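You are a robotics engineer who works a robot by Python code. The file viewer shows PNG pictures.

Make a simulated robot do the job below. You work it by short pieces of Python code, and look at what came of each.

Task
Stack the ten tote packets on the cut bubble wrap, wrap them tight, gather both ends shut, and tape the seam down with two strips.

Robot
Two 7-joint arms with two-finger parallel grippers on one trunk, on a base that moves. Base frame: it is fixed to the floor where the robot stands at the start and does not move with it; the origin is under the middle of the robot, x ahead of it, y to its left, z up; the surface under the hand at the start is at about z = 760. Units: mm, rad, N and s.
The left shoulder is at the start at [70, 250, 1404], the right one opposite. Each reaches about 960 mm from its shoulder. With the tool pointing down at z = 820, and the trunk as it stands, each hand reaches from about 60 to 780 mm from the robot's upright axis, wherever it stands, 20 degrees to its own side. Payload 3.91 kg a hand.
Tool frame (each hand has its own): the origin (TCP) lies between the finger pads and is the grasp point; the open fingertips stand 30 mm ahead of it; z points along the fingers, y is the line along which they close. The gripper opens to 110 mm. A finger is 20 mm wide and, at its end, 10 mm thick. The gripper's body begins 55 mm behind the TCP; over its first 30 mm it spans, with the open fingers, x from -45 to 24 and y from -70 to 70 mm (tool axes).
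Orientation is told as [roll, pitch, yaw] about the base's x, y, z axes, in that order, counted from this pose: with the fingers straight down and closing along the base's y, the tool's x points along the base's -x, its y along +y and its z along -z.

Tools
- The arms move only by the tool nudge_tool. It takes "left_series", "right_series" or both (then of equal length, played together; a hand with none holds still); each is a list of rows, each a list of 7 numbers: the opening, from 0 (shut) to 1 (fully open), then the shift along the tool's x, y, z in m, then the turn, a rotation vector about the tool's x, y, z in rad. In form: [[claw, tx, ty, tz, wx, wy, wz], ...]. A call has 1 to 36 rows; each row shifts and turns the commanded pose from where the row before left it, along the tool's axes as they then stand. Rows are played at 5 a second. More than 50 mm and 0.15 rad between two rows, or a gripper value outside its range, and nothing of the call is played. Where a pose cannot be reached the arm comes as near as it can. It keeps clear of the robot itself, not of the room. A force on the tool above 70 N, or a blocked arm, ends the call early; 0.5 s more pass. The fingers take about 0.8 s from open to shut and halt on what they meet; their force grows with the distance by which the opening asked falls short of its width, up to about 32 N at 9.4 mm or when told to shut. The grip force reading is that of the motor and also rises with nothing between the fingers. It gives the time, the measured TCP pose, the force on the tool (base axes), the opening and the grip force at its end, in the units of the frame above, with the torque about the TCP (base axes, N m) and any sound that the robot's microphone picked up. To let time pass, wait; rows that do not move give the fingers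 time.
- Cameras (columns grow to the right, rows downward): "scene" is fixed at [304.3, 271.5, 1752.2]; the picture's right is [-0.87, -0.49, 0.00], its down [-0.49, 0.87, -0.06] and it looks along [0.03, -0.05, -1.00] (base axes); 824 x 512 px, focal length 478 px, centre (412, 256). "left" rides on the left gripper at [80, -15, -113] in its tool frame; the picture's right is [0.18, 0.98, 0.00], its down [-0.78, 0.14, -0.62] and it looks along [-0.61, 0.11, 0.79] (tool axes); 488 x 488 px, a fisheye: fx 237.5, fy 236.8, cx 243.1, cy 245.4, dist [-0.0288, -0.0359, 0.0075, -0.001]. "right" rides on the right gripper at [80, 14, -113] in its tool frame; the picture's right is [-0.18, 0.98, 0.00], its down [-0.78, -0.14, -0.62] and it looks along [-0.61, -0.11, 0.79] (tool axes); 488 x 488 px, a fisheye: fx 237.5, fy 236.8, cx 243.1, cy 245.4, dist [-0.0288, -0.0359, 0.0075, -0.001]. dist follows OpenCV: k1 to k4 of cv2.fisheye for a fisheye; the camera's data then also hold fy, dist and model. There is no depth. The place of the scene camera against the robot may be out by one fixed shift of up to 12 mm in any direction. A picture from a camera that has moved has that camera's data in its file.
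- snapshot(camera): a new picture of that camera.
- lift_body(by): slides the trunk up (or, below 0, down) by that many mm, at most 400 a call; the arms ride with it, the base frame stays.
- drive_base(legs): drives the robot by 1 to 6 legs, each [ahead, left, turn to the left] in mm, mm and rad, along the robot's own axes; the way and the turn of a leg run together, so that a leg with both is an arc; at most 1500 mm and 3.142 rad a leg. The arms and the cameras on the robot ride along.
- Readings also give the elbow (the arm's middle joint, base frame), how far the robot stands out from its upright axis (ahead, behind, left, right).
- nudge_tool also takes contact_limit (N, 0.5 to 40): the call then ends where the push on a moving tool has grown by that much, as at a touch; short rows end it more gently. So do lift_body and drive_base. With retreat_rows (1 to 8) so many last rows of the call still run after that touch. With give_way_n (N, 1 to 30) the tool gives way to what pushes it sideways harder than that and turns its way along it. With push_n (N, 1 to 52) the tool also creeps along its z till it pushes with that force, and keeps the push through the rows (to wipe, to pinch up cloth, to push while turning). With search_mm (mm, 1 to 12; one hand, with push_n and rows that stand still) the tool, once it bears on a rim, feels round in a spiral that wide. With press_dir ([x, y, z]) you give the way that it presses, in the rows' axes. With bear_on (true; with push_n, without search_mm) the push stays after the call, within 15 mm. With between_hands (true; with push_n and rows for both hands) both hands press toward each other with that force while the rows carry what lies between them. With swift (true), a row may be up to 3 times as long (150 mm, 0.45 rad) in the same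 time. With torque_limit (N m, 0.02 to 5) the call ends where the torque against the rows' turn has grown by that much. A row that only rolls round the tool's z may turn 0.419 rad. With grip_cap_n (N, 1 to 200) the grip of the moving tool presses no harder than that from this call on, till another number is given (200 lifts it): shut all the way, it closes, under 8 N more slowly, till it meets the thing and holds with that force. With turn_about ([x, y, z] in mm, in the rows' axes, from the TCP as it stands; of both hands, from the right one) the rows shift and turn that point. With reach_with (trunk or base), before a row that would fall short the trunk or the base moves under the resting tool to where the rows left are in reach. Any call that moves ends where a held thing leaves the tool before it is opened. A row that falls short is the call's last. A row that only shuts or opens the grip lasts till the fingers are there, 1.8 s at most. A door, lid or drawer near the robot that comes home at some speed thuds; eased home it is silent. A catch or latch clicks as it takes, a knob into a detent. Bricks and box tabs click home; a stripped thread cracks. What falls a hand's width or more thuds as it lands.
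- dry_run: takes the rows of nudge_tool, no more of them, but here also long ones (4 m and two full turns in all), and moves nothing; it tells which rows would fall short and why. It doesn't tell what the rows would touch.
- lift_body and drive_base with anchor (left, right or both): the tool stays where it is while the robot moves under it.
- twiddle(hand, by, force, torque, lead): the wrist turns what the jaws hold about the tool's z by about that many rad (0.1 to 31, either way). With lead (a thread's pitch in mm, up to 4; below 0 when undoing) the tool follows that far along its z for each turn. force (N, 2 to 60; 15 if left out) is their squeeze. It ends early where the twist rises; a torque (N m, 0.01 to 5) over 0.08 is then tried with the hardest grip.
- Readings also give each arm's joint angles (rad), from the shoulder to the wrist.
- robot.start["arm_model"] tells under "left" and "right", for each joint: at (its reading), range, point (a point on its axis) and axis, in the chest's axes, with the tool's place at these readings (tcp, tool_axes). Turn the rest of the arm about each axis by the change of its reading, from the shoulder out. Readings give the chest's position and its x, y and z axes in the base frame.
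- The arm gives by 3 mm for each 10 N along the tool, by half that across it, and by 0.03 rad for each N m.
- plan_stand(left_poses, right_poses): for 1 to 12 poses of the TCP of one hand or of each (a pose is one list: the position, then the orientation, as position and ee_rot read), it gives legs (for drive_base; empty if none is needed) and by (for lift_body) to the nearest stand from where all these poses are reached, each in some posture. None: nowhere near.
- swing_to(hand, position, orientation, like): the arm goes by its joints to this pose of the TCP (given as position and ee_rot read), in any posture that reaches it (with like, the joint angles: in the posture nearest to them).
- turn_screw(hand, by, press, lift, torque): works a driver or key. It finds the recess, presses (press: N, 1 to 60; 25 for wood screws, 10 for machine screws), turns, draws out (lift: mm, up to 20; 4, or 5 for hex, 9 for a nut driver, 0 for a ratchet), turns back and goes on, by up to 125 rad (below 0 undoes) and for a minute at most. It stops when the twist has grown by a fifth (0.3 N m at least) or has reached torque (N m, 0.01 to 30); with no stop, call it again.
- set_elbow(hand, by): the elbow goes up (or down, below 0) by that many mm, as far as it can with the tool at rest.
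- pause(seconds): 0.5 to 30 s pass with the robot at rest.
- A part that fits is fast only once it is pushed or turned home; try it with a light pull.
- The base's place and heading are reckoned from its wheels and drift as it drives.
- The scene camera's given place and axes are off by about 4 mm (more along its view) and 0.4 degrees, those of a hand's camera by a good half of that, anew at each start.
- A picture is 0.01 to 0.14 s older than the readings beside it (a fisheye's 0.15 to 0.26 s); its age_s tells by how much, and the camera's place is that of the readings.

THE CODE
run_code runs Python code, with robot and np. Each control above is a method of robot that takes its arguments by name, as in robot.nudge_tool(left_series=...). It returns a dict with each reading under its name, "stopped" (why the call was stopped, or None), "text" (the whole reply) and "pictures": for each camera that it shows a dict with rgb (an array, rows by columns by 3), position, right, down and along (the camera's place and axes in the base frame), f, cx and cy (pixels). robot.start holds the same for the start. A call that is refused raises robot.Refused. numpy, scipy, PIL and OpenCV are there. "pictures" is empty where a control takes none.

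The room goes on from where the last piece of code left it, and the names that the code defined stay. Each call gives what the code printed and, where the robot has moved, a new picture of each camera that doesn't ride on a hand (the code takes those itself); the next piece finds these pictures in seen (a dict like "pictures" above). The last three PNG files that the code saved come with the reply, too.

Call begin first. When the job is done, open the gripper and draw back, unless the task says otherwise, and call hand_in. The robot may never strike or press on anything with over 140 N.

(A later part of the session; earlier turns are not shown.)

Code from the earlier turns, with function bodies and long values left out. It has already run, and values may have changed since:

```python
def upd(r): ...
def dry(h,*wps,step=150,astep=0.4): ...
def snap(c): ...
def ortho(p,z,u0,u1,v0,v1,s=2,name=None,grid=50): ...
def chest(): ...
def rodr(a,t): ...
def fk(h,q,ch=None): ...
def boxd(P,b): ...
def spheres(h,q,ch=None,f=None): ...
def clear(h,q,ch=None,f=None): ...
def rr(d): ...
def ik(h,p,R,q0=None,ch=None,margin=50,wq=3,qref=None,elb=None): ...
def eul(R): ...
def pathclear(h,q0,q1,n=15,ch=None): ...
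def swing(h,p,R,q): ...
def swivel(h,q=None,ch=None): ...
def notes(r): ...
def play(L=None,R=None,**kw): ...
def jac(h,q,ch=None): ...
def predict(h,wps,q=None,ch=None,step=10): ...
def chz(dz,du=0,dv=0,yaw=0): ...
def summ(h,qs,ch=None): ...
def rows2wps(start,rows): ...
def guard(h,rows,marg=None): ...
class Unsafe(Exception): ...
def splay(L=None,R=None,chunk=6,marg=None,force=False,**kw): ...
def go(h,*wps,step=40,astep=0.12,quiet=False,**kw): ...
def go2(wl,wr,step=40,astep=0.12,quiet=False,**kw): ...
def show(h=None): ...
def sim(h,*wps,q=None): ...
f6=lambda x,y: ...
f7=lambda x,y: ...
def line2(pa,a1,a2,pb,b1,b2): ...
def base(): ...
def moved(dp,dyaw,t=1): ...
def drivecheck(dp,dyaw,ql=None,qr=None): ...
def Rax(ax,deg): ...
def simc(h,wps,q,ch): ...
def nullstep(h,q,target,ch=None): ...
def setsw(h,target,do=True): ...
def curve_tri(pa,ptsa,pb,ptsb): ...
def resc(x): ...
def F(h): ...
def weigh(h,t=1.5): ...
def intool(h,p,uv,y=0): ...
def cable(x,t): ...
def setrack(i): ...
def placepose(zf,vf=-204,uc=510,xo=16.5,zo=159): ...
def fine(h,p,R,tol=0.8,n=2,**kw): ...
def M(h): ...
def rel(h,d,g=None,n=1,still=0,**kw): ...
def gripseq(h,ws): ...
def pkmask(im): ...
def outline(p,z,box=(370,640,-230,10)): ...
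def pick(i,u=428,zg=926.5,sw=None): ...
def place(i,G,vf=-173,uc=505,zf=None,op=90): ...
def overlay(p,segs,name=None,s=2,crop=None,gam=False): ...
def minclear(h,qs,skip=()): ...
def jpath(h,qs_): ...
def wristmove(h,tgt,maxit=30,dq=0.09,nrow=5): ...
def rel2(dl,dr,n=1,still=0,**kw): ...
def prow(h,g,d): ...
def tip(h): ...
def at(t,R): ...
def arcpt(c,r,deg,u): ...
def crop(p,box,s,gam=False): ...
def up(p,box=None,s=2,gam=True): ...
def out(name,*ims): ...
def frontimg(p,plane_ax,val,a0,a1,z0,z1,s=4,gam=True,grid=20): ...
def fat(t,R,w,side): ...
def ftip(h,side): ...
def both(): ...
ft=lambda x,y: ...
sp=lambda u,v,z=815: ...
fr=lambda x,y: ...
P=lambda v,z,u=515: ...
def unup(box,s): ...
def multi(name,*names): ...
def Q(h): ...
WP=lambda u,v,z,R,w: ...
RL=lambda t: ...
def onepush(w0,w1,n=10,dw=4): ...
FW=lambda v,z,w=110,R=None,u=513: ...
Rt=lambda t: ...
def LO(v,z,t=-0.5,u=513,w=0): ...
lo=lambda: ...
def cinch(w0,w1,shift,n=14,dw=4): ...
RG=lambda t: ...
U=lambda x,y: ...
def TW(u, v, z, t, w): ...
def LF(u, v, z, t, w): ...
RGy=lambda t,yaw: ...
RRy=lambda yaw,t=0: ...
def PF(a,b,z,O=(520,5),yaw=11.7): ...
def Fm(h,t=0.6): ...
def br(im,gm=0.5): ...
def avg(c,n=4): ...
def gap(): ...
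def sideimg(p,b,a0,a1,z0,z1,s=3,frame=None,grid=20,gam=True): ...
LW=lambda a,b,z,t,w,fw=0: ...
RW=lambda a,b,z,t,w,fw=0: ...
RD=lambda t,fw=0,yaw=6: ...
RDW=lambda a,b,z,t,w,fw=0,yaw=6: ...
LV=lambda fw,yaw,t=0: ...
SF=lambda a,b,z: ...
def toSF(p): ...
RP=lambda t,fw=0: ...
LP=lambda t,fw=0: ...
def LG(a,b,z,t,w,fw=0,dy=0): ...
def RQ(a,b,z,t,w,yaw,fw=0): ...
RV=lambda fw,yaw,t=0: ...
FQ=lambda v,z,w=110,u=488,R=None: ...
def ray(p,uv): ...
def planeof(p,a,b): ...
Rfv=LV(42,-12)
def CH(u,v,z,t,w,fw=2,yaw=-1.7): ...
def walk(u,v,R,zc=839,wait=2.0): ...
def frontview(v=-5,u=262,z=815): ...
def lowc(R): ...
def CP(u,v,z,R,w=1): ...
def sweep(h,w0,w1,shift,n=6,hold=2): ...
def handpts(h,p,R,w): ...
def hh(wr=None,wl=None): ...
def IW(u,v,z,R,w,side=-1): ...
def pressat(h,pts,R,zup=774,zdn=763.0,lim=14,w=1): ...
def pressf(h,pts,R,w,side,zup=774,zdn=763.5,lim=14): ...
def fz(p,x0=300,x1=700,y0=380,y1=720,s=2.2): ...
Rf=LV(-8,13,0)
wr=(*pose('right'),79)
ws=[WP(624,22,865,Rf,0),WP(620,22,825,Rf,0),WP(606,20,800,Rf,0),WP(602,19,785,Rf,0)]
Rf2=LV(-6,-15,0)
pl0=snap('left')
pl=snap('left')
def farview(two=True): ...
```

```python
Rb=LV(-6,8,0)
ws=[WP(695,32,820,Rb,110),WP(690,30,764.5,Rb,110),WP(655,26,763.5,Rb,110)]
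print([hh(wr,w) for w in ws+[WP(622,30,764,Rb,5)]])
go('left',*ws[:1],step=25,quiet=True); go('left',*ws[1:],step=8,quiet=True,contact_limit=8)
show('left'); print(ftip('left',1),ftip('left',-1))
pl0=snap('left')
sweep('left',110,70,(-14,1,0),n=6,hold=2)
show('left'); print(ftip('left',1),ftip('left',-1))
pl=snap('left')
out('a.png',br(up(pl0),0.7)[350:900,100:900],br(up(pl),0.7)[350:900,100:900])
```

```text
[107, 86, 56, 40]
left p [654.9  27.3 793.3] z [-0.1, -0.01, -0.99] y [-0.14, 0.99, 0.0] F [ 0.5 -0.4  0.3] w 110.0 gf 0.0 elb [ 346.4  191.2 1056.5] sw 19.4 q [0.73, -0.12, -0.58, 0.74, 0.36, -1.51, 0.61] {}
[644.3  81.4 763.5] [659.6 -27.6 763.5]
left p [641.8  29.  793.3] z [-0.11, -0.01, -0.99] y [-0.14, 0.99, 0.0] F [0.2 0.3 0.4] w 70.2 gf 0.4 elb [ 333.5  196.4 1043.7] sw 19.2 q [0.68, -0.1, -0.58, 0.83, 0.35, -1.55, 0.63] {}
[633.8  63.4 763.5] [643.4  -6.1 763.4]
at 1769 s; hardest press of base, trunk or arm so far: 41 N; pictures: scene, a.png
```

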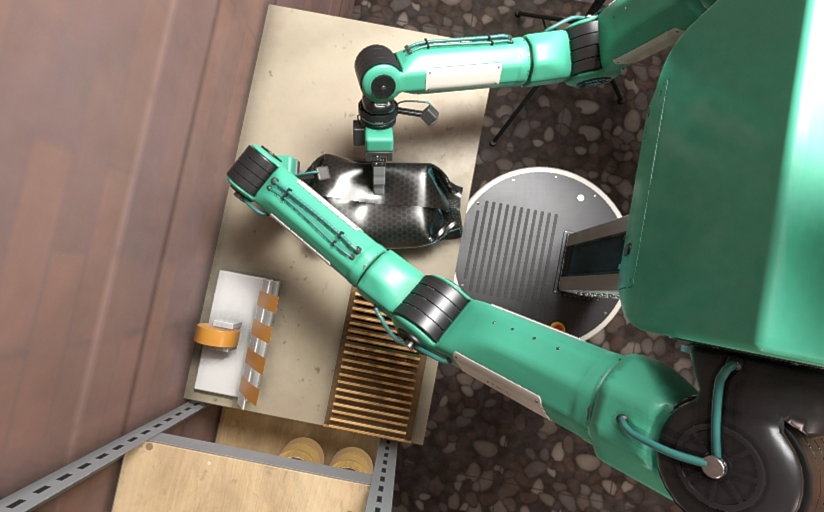

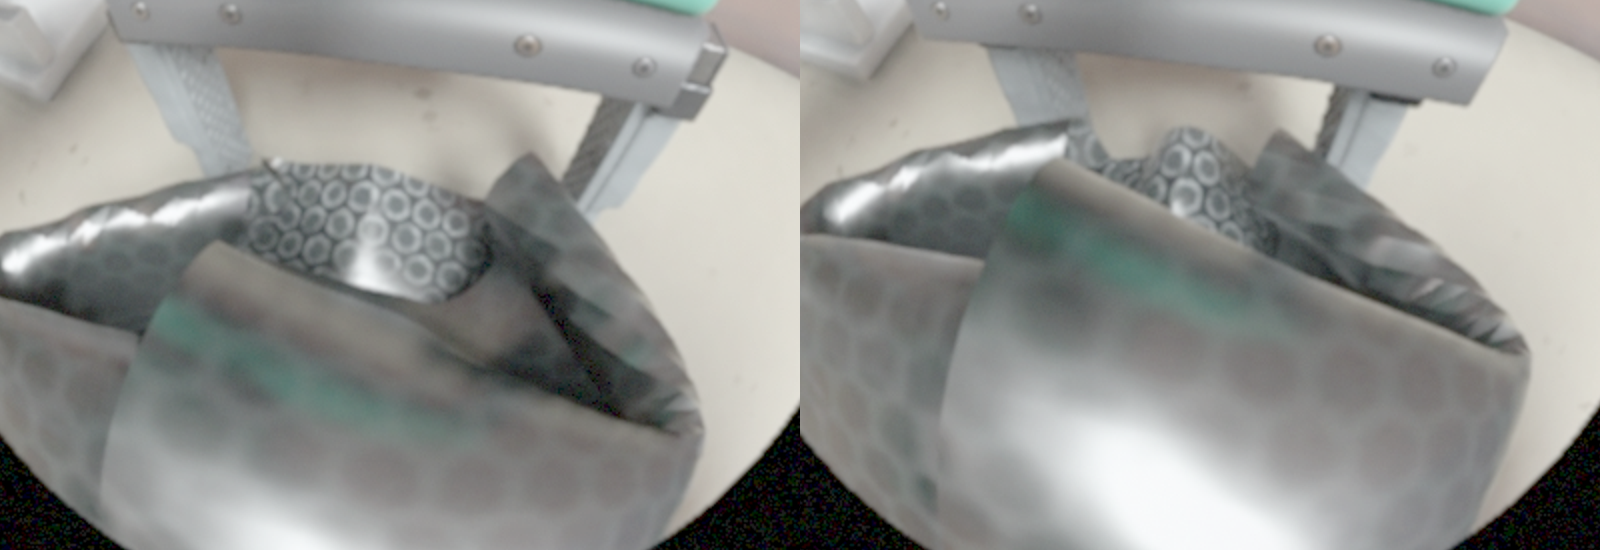

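```python
sweep('left',70,42,(-12,0,0),n=5,hold=1)
pl0=snap('left')
gripseq('left',[0,0,0,0])
show('left'); print(ftip('left',1),ftip('left',-1))
pl=snap('left'); ps=snap('scene')
out('a.png',br(up(pl0),0.7)[350:900,100:900],br(up(pl),0.7)[350:900,100:900])
```

```text
left p [628.9  28.2 794.5] z [-0.11, -0.01, -0.99] y [-0.14, 0.99, 0.01] F [-1.  -0.1 -0.8] w 10.3 gf 29.9 elb [ 322.3  201.4 1033.9] sw 18.8 q [0.65, -0.09, -0.59, 0.89, 0.34, -1.58, 0.65] {}
[625.   33.  764.7] [626.4  22.8 764.6]
at 1772 s; hardest press of base, trunk or arm so far: 41 N; pictures: scene, a.png
```

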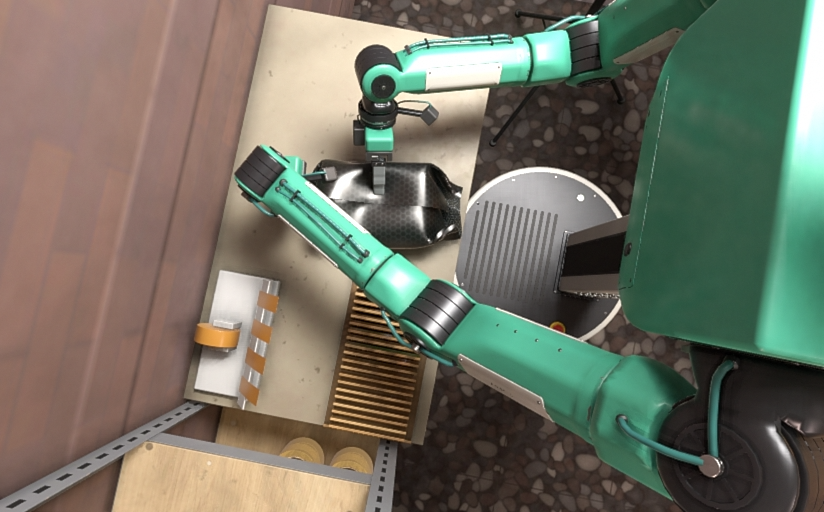

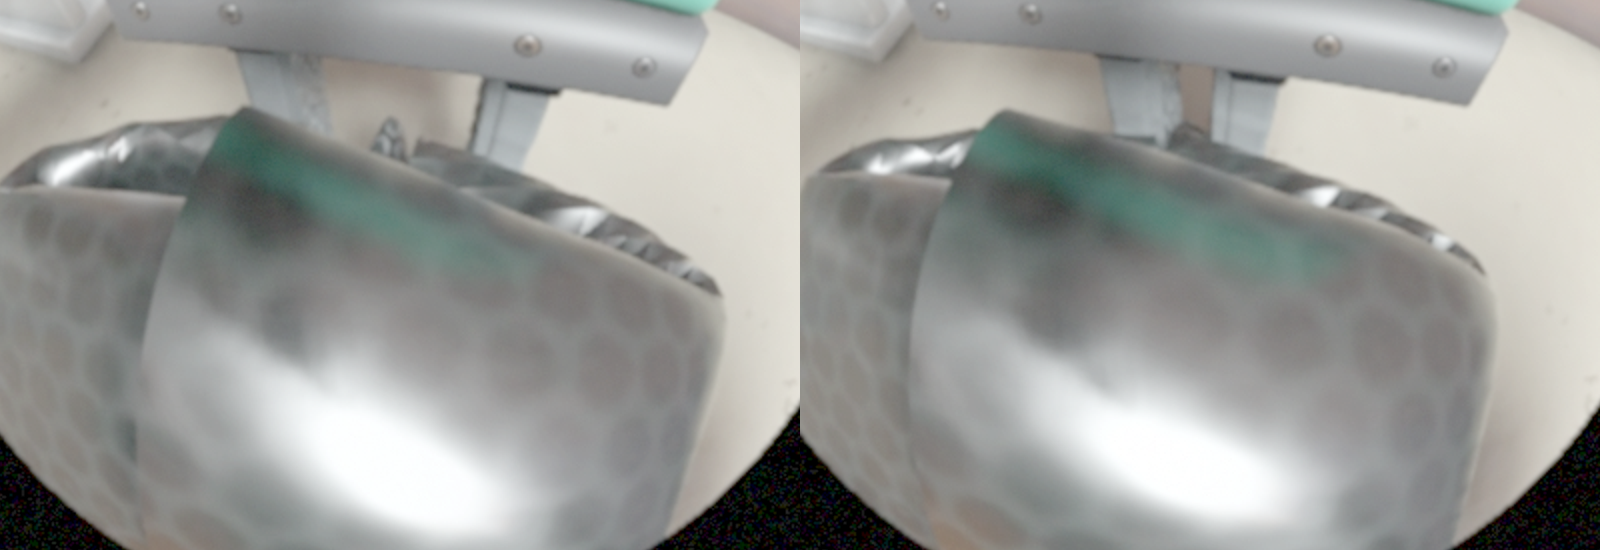

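```python
notes(upd(robot.pause(seconds=2)))
gripseq('left',[25,45,70,90,90])
go('left',WP(680,32,768,Rb,90),WP(690,35,820,Rb,100),step=14,quiet=True)
fa,fb=farview()
ps=avg('scene',2)
out('b.png',br(ortho(ps,830,280,700,-150,160,2),0.6))
```

```text
at 1790 s; hardest press of base, trunk or arm so far: 41 N; pictures: scene, a.png, b.png
```

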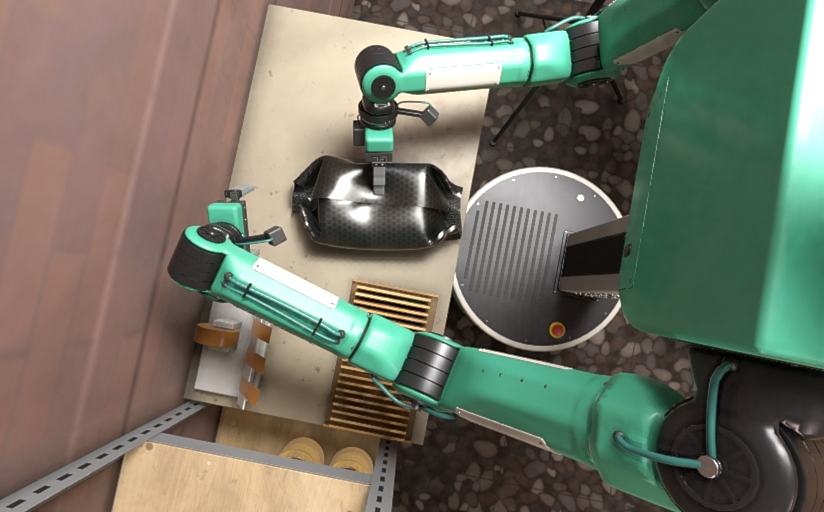

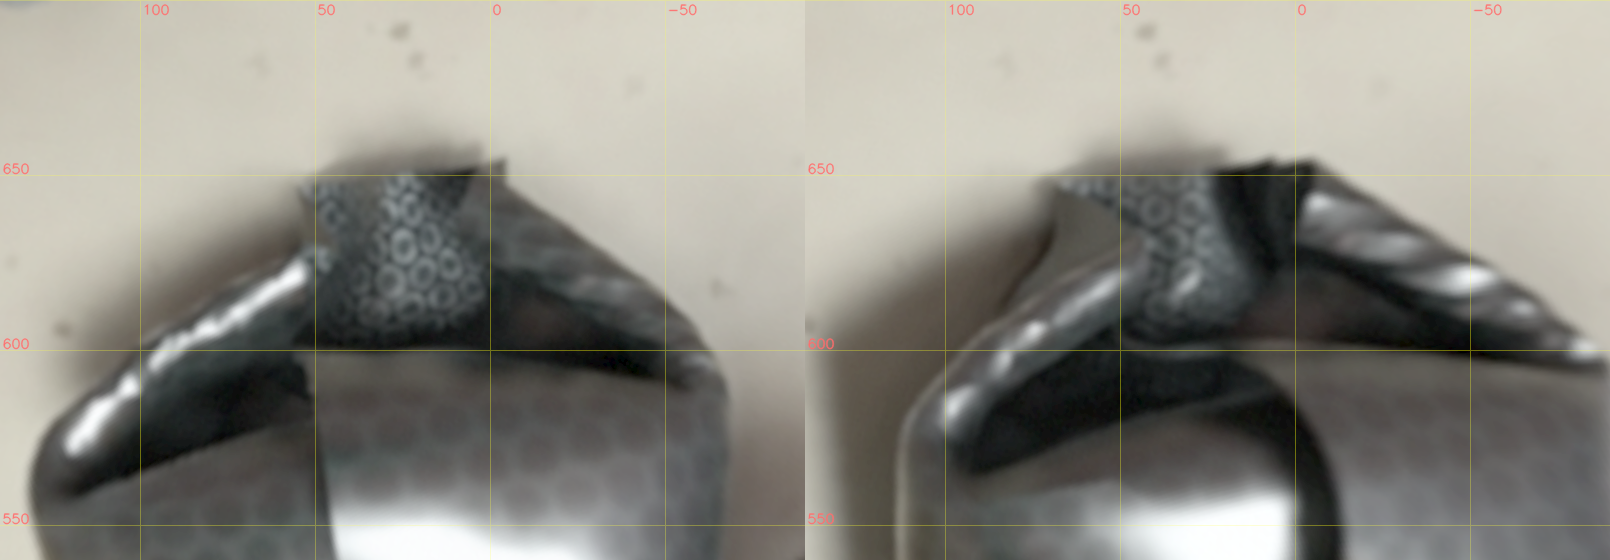

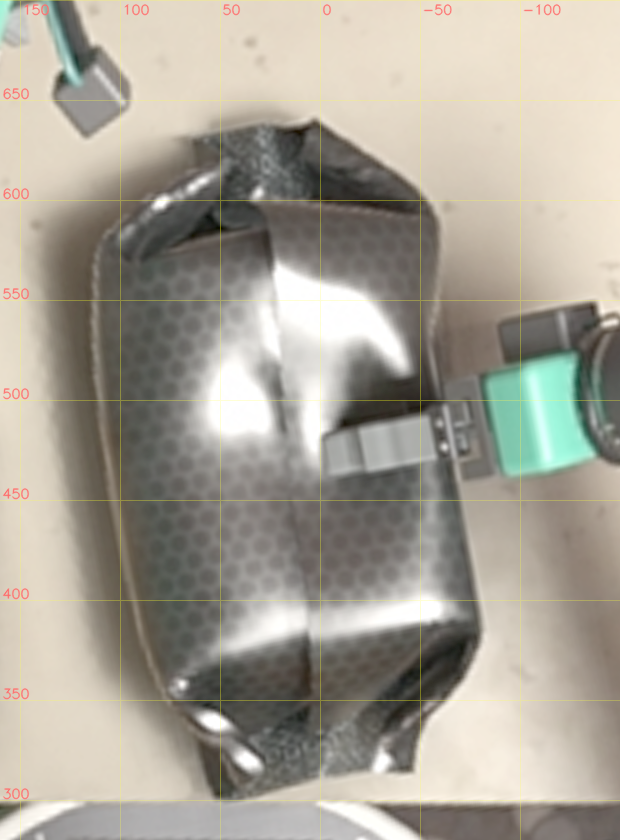

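```python
ws=[WP(560,120,895,LV(8,10,15),110),WP(420,110,890,LV(15,5,8),110),WP(330,60,885,LV(26,-3,0),110)]
print([hh(wr,w) for w in ws]); sim('left',*ws)
go('left',*ws)
setsw('left',36)
sim('left',WP(262,10,850,Rfv,110),WP(255,0,800,LV(48,-12),110))
go('left',WP(262,10,850,Rfv,110),quiet=True)
p1=avg('left',2)
go('left',WP(255,0,800,LV(48,-12),110))
p2=avg('left',2)
out('a.png',fz(p1),fz(p2))
```

```text
[101, 70, 120]
left {'wall': 78, 'rack': 108, 'divid': 108, 'tape': 48} lim [1.06, 0.49, 1.63, 0.22, 2.24, 0.27, 2.14] q [-0.09, 0.32, -0.93, 2.29, -0.25, -1.69, 0.86] elb [ 47.2 359.2 955.9] 9.5
left p [315.5  59.5 910.1] z [0.44, -0.03, -0.9] y [0.05, 1.0, -0.0] F [-0.3  0.5 -0.1] w 110.0 gf 0.0 elb [ 46.4 360.7 955.3] sw 8.9 q [-0.1, 0.31, -0.94, 2.29, -0.26, -1.69, 0.86] {}
left swivel 33.6 dz 41.8
left {'post1': 117} lim [1.3, 0.84, 0.91, 0.23, 2.14, 0.26, 1.51] q [0.15, 0.44, -1.66, 2.0, -0.73, -1.46, 1.5] elb [120.7 402.7 974.7] 13.0
left p [233.5   3.8 821.8] z [0.73, -0.15, -0.67] y [0.21, 0.98, 0.01] F [0.1 0.4 0.5] w 110.0 gf 0.0 elb [120.  401.  973.3] sw 12.6 q [0.14, 0.44, -1.66, 2.0, -0.73, -1.48, 1.49] {}
at 1797 s; hardest press of base, trunk or arm so far: 41 N; pictures: scene, a.png
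```

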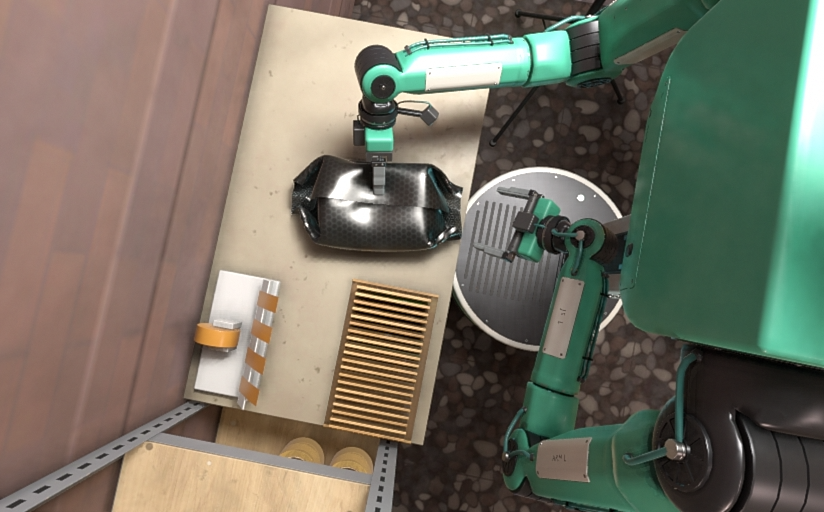

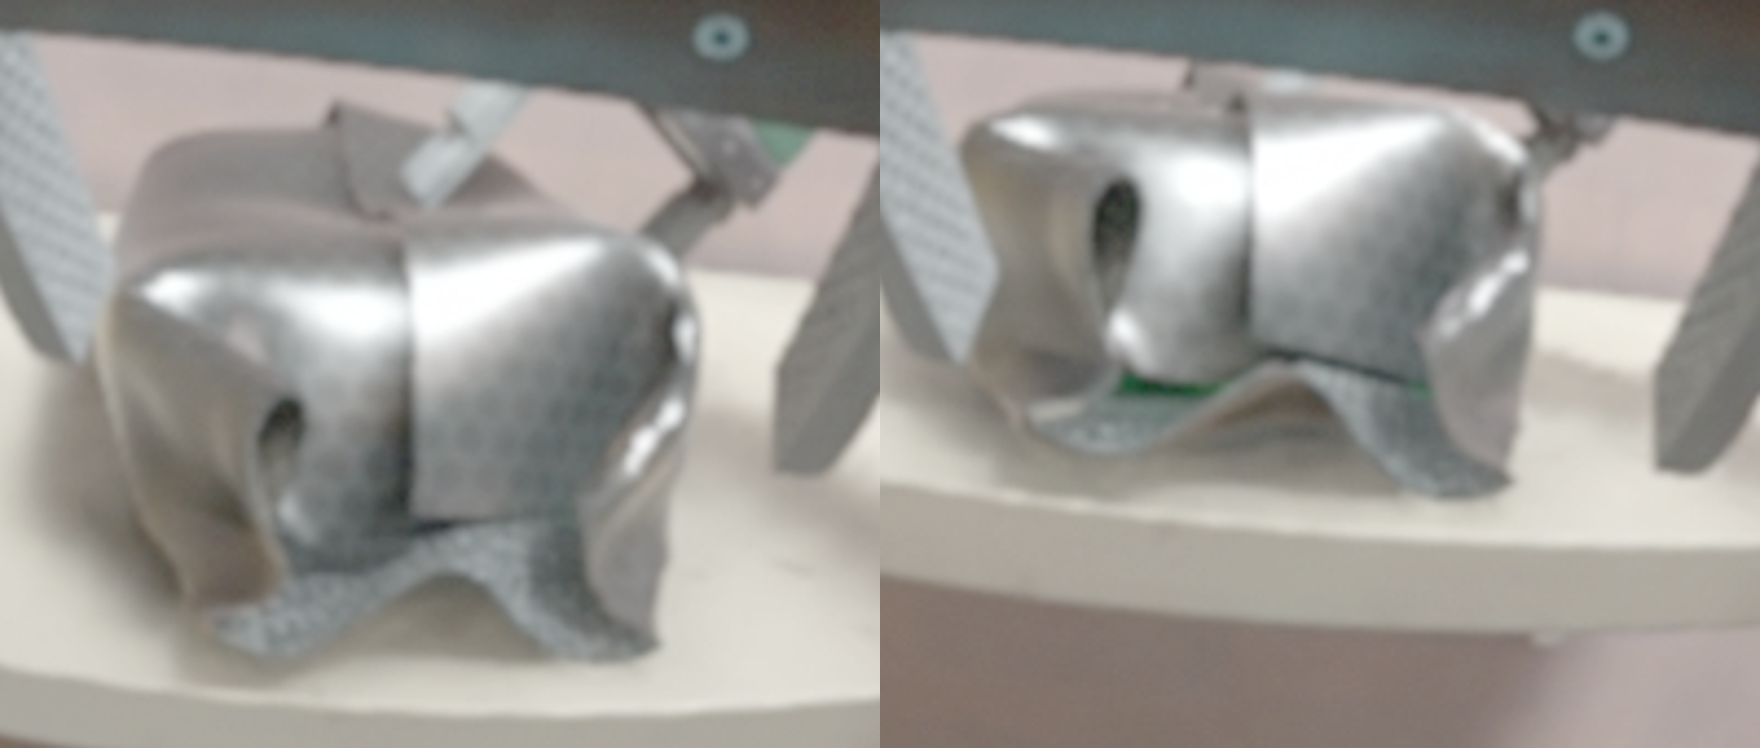

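```python
ps=avg('scene',3)
out('a.png',br(ortho(ps,770,280,420,-120,120,4),0.6),br(ortho(p1,770,280,420,-120,120,4),0.7))
for fw in (6,10,14):
    Rn=LV(fw,12,0)
    ws=[WP(262,5,800,LV(30,0,0),110),WP(272,3,775,Rn,110),WP(280,3,764,Rn,110),WP(308,3,764,Rn,110),WP(335,-10,764,Rn,5)]
    print(fw,[hh(wr,w) for w in ws]); sim('left',*ws); dry('left',*ws)
```

```text
6 [152, 96, 92, 71, 46]
left {'rack': 115, 'divid': 115} lim [1.26, 0.63, 0.9, 0.46, 2.13, 0.29, 1.51] q [0.21, 0.23, -1.13, 1.81, 0.18, -1.67, 1.35] elb [157.9 321.1 956.7] 23.3
every row is in reach
10 [152, 104, 99, 76, 50]
left {'table': 118, 'rack': 118, 'divid': 118} lim [1.26, 0.63, 0.9, 0.46, 2.13, 0.3, 1.51] q [0.2, 0.23, -1.16, 1.83, 0.1, -1.66, 1.38] elb [154.3 323.  956.2] 22.8
every row is in reach
14 [152, 112, 107, 83, 55]
left {'table': 116} lim [1.25, 0.64, 0.9, 0.46, 2.13, 0.31, 1.51] q [0.19, 0.24, -1.19, 1.84, 0.02, -1.64, 1.41] elb [150.8 324.5 955.7] 22.4
every row is in reach
at 1797 s; hardest press of base, trunk or arm so far: 41 N; pictures: scene, a.png
```

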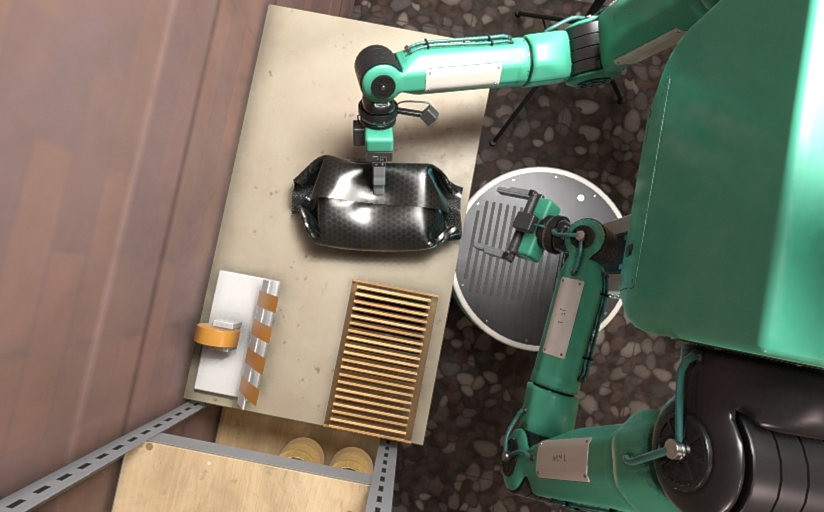

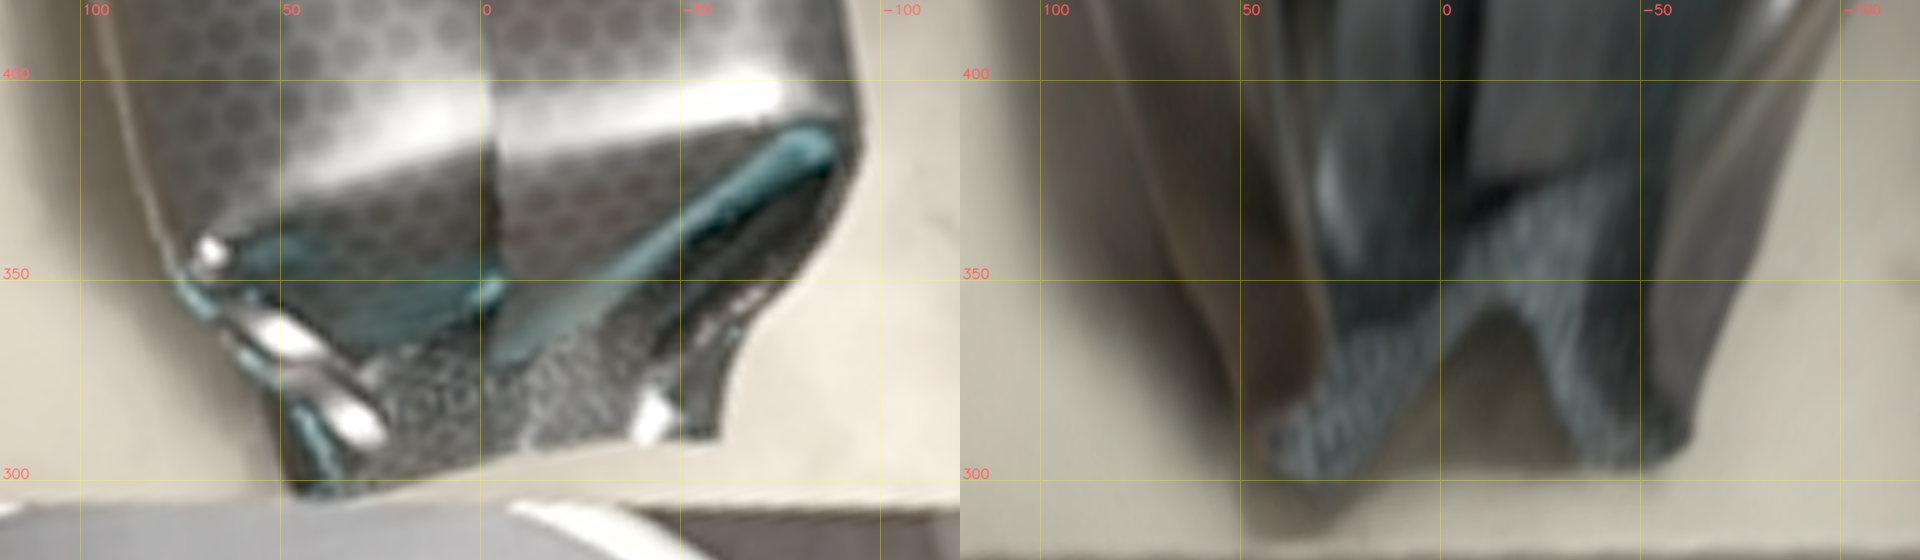

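```python
Rna=LV(8,12,20); Rnb=LV(8,12,0.5)
ws=[WP(262,15,805,LV(30,0,10),110),IW(275,66,785,Rna,110,1),IW(303,66,765,Rna,110,1),IW(304,38,765,Rna,110,1)]
print([hh(wr,w) for w in ws]); sim('left',*ws,IW(304,38,764,Rnb,110,1))
go('left',*ws[:2],step=15,astep=0.1,quiet=True); go('left',*ws[2:],step=6,quiet=True)
show('left'); print(ftip('left',1),ftip('left',-1))
pl=snap('left')
out('a.png',br(up(pl),0.7)[350:850,100:900])
```

```text
[163, 124, 114, 92]
left {'table': 120, 'rack': 119, 'divid': 119} lim [1.3, 0.68, 0.9, 0.37, 2.13, 0.37, 1.45] q [0.32, 0.28, -1.33, 1.85, 0.24, -1.64, 1.55] elb [196.4 339.4 971.7] 32.1
left p [305.5  -3.5 812.1] z [0.2, -0.31, -0.93] y [-0.15, 0.93, -0.34] F [-0.3 -0.1 -0.5] w 110.0 gf 0.1 elb [167.  409.8 986.3] sw 35.7 q [0.25, 0.46, -1.29, 2.01, 0.24, -1.27, 1.52] {}
[303.4  38.3 765.5] [319.7 -63.8 802.9]
at 1803 s; hardest press of base, trunk or arm so far: 41 N; pictures: scene, a.png
```

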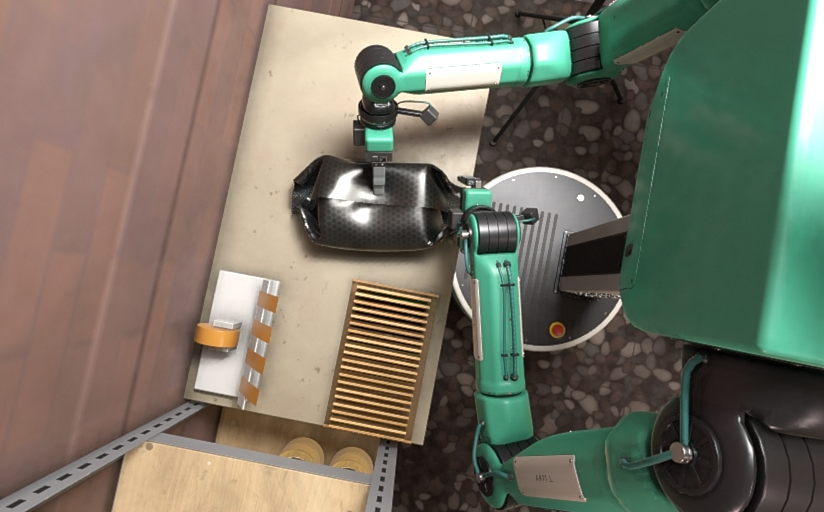

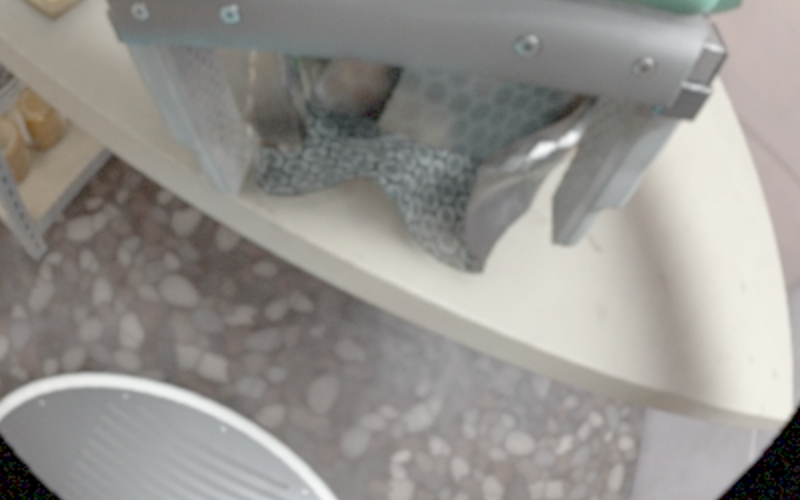

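```python
go('left',IW(305,36,764,LV(8,12,10),110,1),IW(305,37,763.5,Rnb,110,1),step=6,astep=0.04,quiet=True,contact_limit=8)
show('left'); print(ftip('left',1),ftip('left',-1))
pl0=snap('left')
sweep('left',110,70,(9,4,0),n=6,hold=2)
show('left'); print(ftip('left',1),ftip('left',-1))
pl=snap('left')
out('a.png',br(up(pl0),0.7)[350:850,100:900],br(up(pl),0.7)[350:850,100:900])
```

```text
left p [311.6 -17.6 791.6] z [0.14, 0.02, -0.99] y [-0.2, 0.98, -0.01] F [ 0.3 -0.  -0.3] w 110.0 gf 0.0 elb [197.4 338.9 970.5] sw 31.8 q [0.32, 0.27, -1.33, 1.84, 0.23, -1.64, 1.55] {}
[304.5  36.9 761.5] [326.9 -70.8 762.3]
left p [321.8 -14.8 791.7] z [0.13, 0.02, -0.99] y [-0.2, 0.98, -0.01] F [-0.3 -0.7 -0.2] w 69.9 gf 0.0 elb [199.3 341.7 975.4] sw 32.9 q [0.33, 0.27, -1.32, 1.83, 0.25, -1.63, 1.53] {}
[318.7  20.1 761.8] [333.  -48.4 762.2]
at 1808 s; hardest press of base, trunk or arm so far: 41 N; pictures: scene, a.png
```

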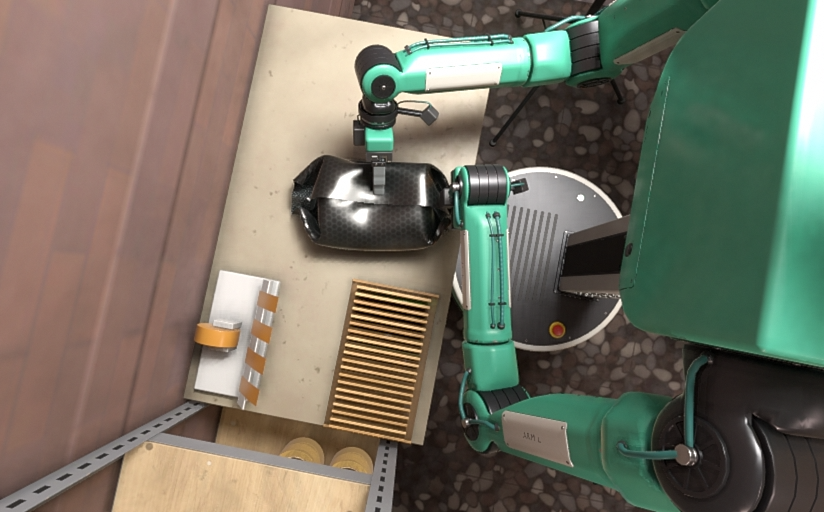

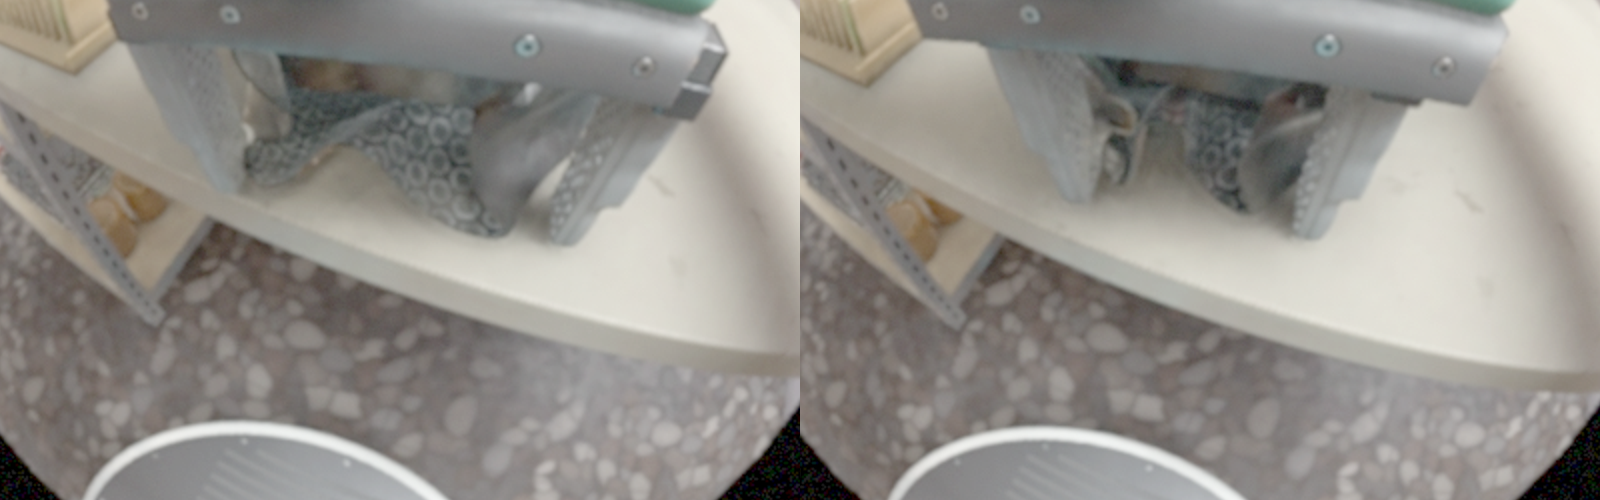

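```python
rel('left',(6,0,1),n=2)
sweep('left',70,42,(10,-1,0),n=5,hold=1)
show('left'); print(ftip('left',1),ftip('left',-1))
pl=snap('left'); ps=snap('scene')
out('a.png',br(up(pl),0.7)[350:850,100:900],br(ortho(ps,830,280,700,-150,160,1.5),0.6))
```

```text
left p [337.7 -15.7 793.4] z [0.13, 0.02, -0.99] y [-0.2, 0.98, -0.01] F [-0.4  0.3 -0.1] w 42.4 gf 0.4 elb [207.7 339.  976.9] sw 34.6 q [0.36, 0.27, -1.31, 1.81, 0.28, -1.63, 1.52] {}
[337.5   5.7 763.6] [346.1 -35.8 763.8]
at 1810 s; hardest press of base, trunk or arm so far: 41 N; pictures: scene, a.png
```

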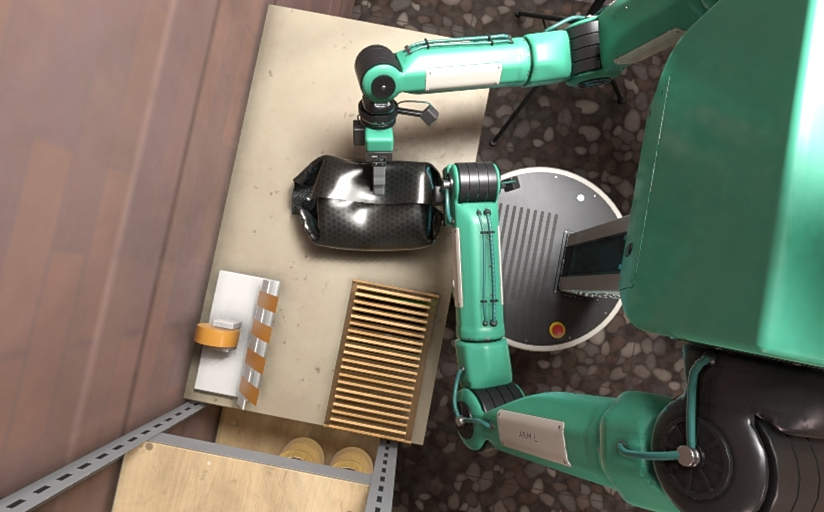

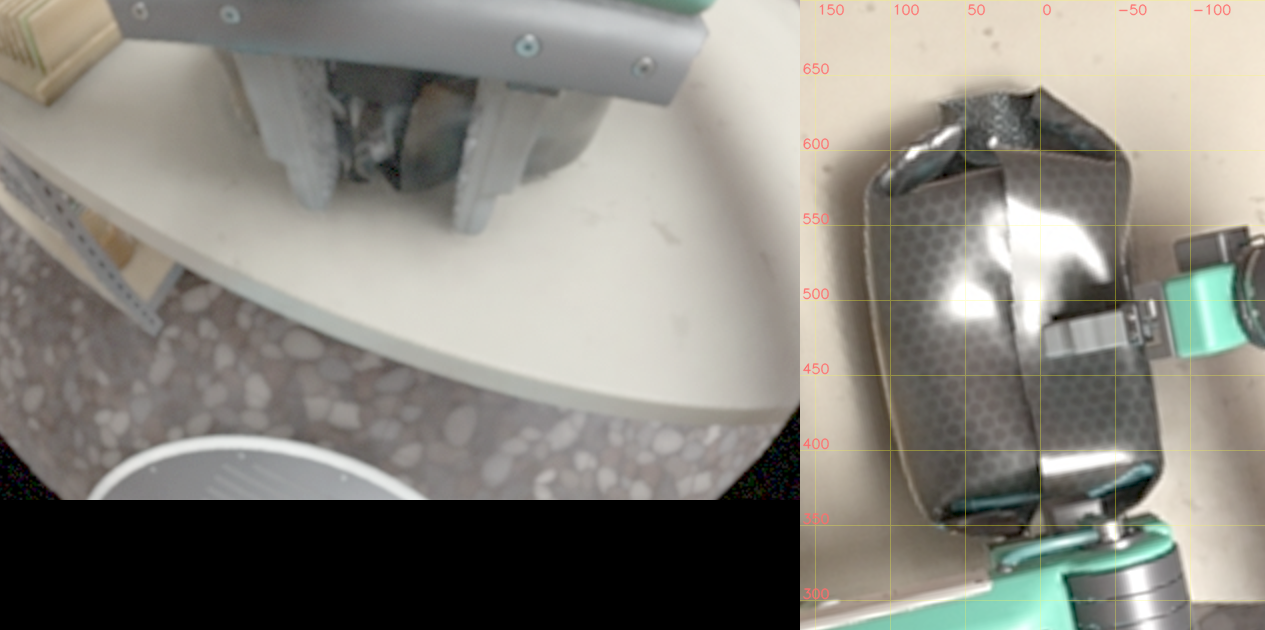

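```python
rel('left',(3,0,0),n=1)
gripseq('left',[0,0,0,0])
show('left'); pl=snap('left')
gripseq('left',[0]*5)
gripseq('left',[25,45,60,60])
go('left',WP(300,-18,768,Rnb,60),WP(280,-10,790,LV(16,8,0),90),step=12,quiet=True)
go('left',WP(262,10,850,Rfv,110),quiet=True)
p1=avg('left',2)
go('left',WP(255,0,800,LV(48,-12),110))
p2=avg('left',2); ps=avg('scene',2)
out('a.png',fz(p1),fz(p2))
out('b.png',br(up(pl),0.7)[350:850,100:900],br(ortho(ps,830,280,700,-150,160,2),0.6))
```

```text
left p [340.4 -16.2 793.6] z [0.13, 0.02, -0.99] y [-0.2, 0.98, -0.0] F [ 0.  -0.2 -0.6] w 5.5 gf 7.6 elb [212.8 337.8 977.1] sw 34.7 q [0.36, 0.26, -1.3, 1.8, 0.28, -1.63, 1.52] {}
left p [233.6   6.9 820.8] z [0.73, -0.16, -0.67] y [0.2, 0.98, -0.01] F [-0.5 -0.5  0.6] w 109.9 gf 0.0 elb [187.8 392.6 985.8] sw 25.1 q [0.34, 0.41, -1.87, 2.01, -0.63, -1.58, 1.65] {}
at 1832 s; hardest press of base, trunk or arm so far: 41 N; pictures: scene, a.png, b.png
```

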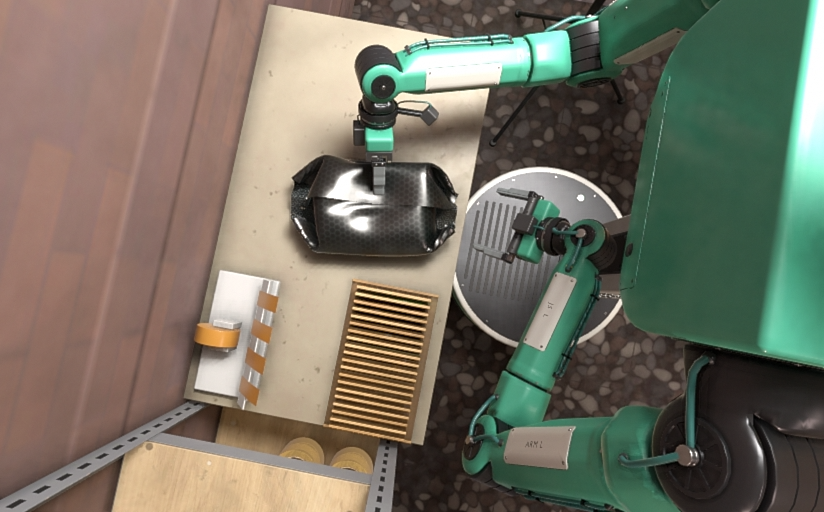

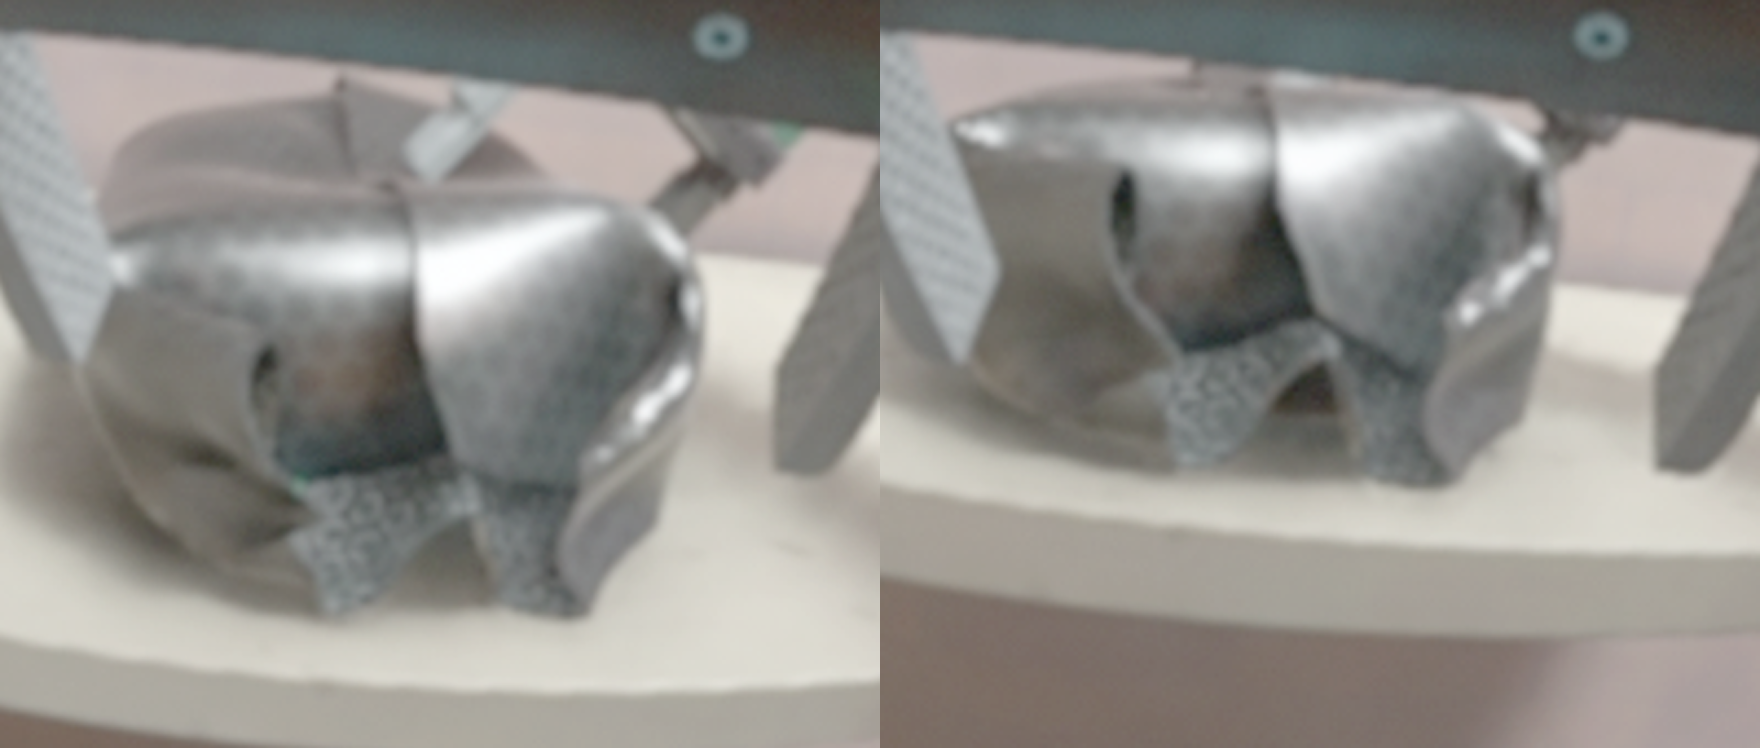

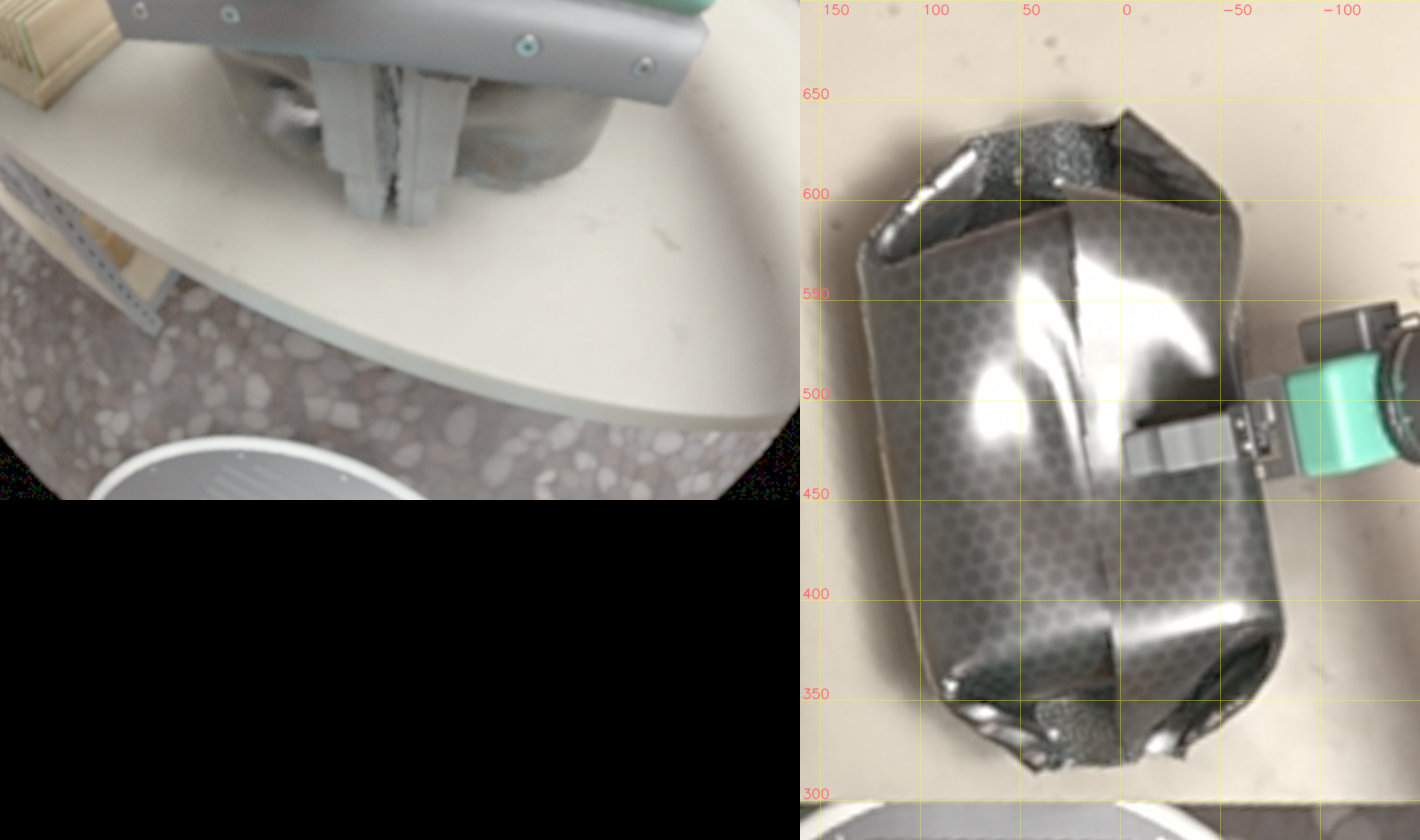

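```python
go('left',WP(262,20,860,Rfv,110),WP(310,70,885,LV(28,-3,0),50),quiet=True)
go('left',WP(390,110,885,LV(15,5,8),50))
setsw('left',8)
Rl=LV(6,13,42)
ws=[WP(450,135,880,LV(12,8,22),50),IW(470,155,850,Rl,50,1),IW(468,130,828,Rl,50,1),IW(472,82,806,Rl,50,1)]
print([hh(wr,w) for w in ws]); sim('left',*ws)
```

```text
left p [383.3 113.9 915.3] z [0.26, -0.12, -0.96] y [-0.05, 0.99, -0.14] F [-0.2 -0.  -0.1] w 50.6 gf 0.0 elb [ 236.6  492.3 1067.7] sw 59.6 q [0.53, 0.7, -1.25, 2.24, 0.48, -1.51, 1.41] {'post1': 41}
left swivel 13.6 dz -123.9
[104, 106, 76, 27]
left {'rack': 75, 'divid': 75, 'tape': 116} lim [1.08, 0.54, 2.02, 0.28, 1.99, 0.27, 2.3] q [-0.05, 0.14, -0.24, 1.81, 0.73, -1.31, 0.42] elb [ 68.7 297.9 944.2] 10.0
at 1837 s; hardest press of base, trunk or arm so far: 41 N; pictures: scene
```

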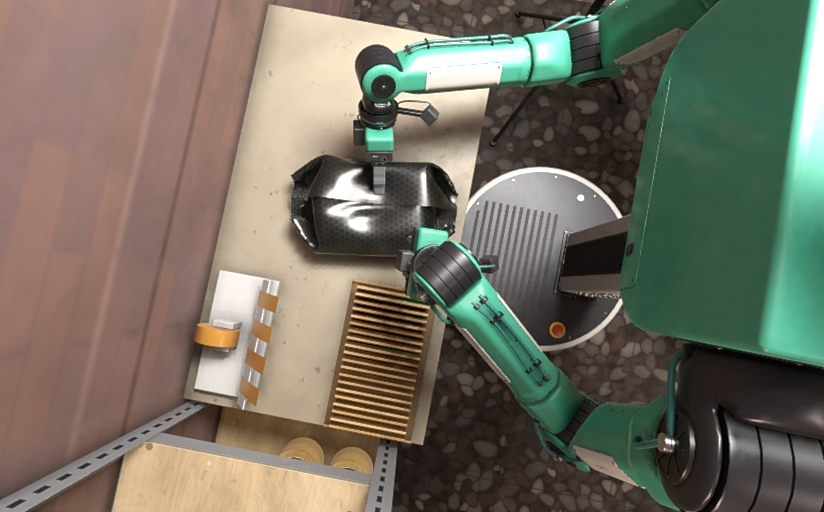

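```python
go('left',*ws[:3],step=14,quiet=True)
go('left',IW(470,105,816,Rl,50,1),step=5,quiet=True)
ps1=avg('scene',2); pl0=snap('left')
go('left',IW(472,86,807,Rl,50,1),step=4,quiet=True)
show('left'); print(ftip('left',1),ftip('left',-1),F('right'))
ps=avg('scene',2); pl=snap('left')
out('a.png',br(up(pl0),0.7)[300:950,100:900],br(up(pl),0.7)[300:950,100:900])
out('b.png',br(ortho(ps1,835,280,700,-150,160,2),0.6),br(ortho(ps,835,280,700,-150,160,2),0.6))
```

```text
left p [469.1  85.9 845.5] z [0.23, -0.64, -0.74] y [-0.1, 0.74, -0.67] F [ 1.   0.3 -0.8] w 50.6 gf 0.2 elb [ 68.2 307.6 944. ] sw 11.2 q [-0.05, 0.15, -0.25, 1.83, 0.74, -1.3, 0.44] {'rack': 77, 'divid': 77}
[473.3  85.5 806.5] [478.5  48.1 840.2] [ 0.4 -0.3  0.1]
at 1844 s; hardest press of base, trunk or arm so far: 41 N; pictures: scene, a.png, b.png
```

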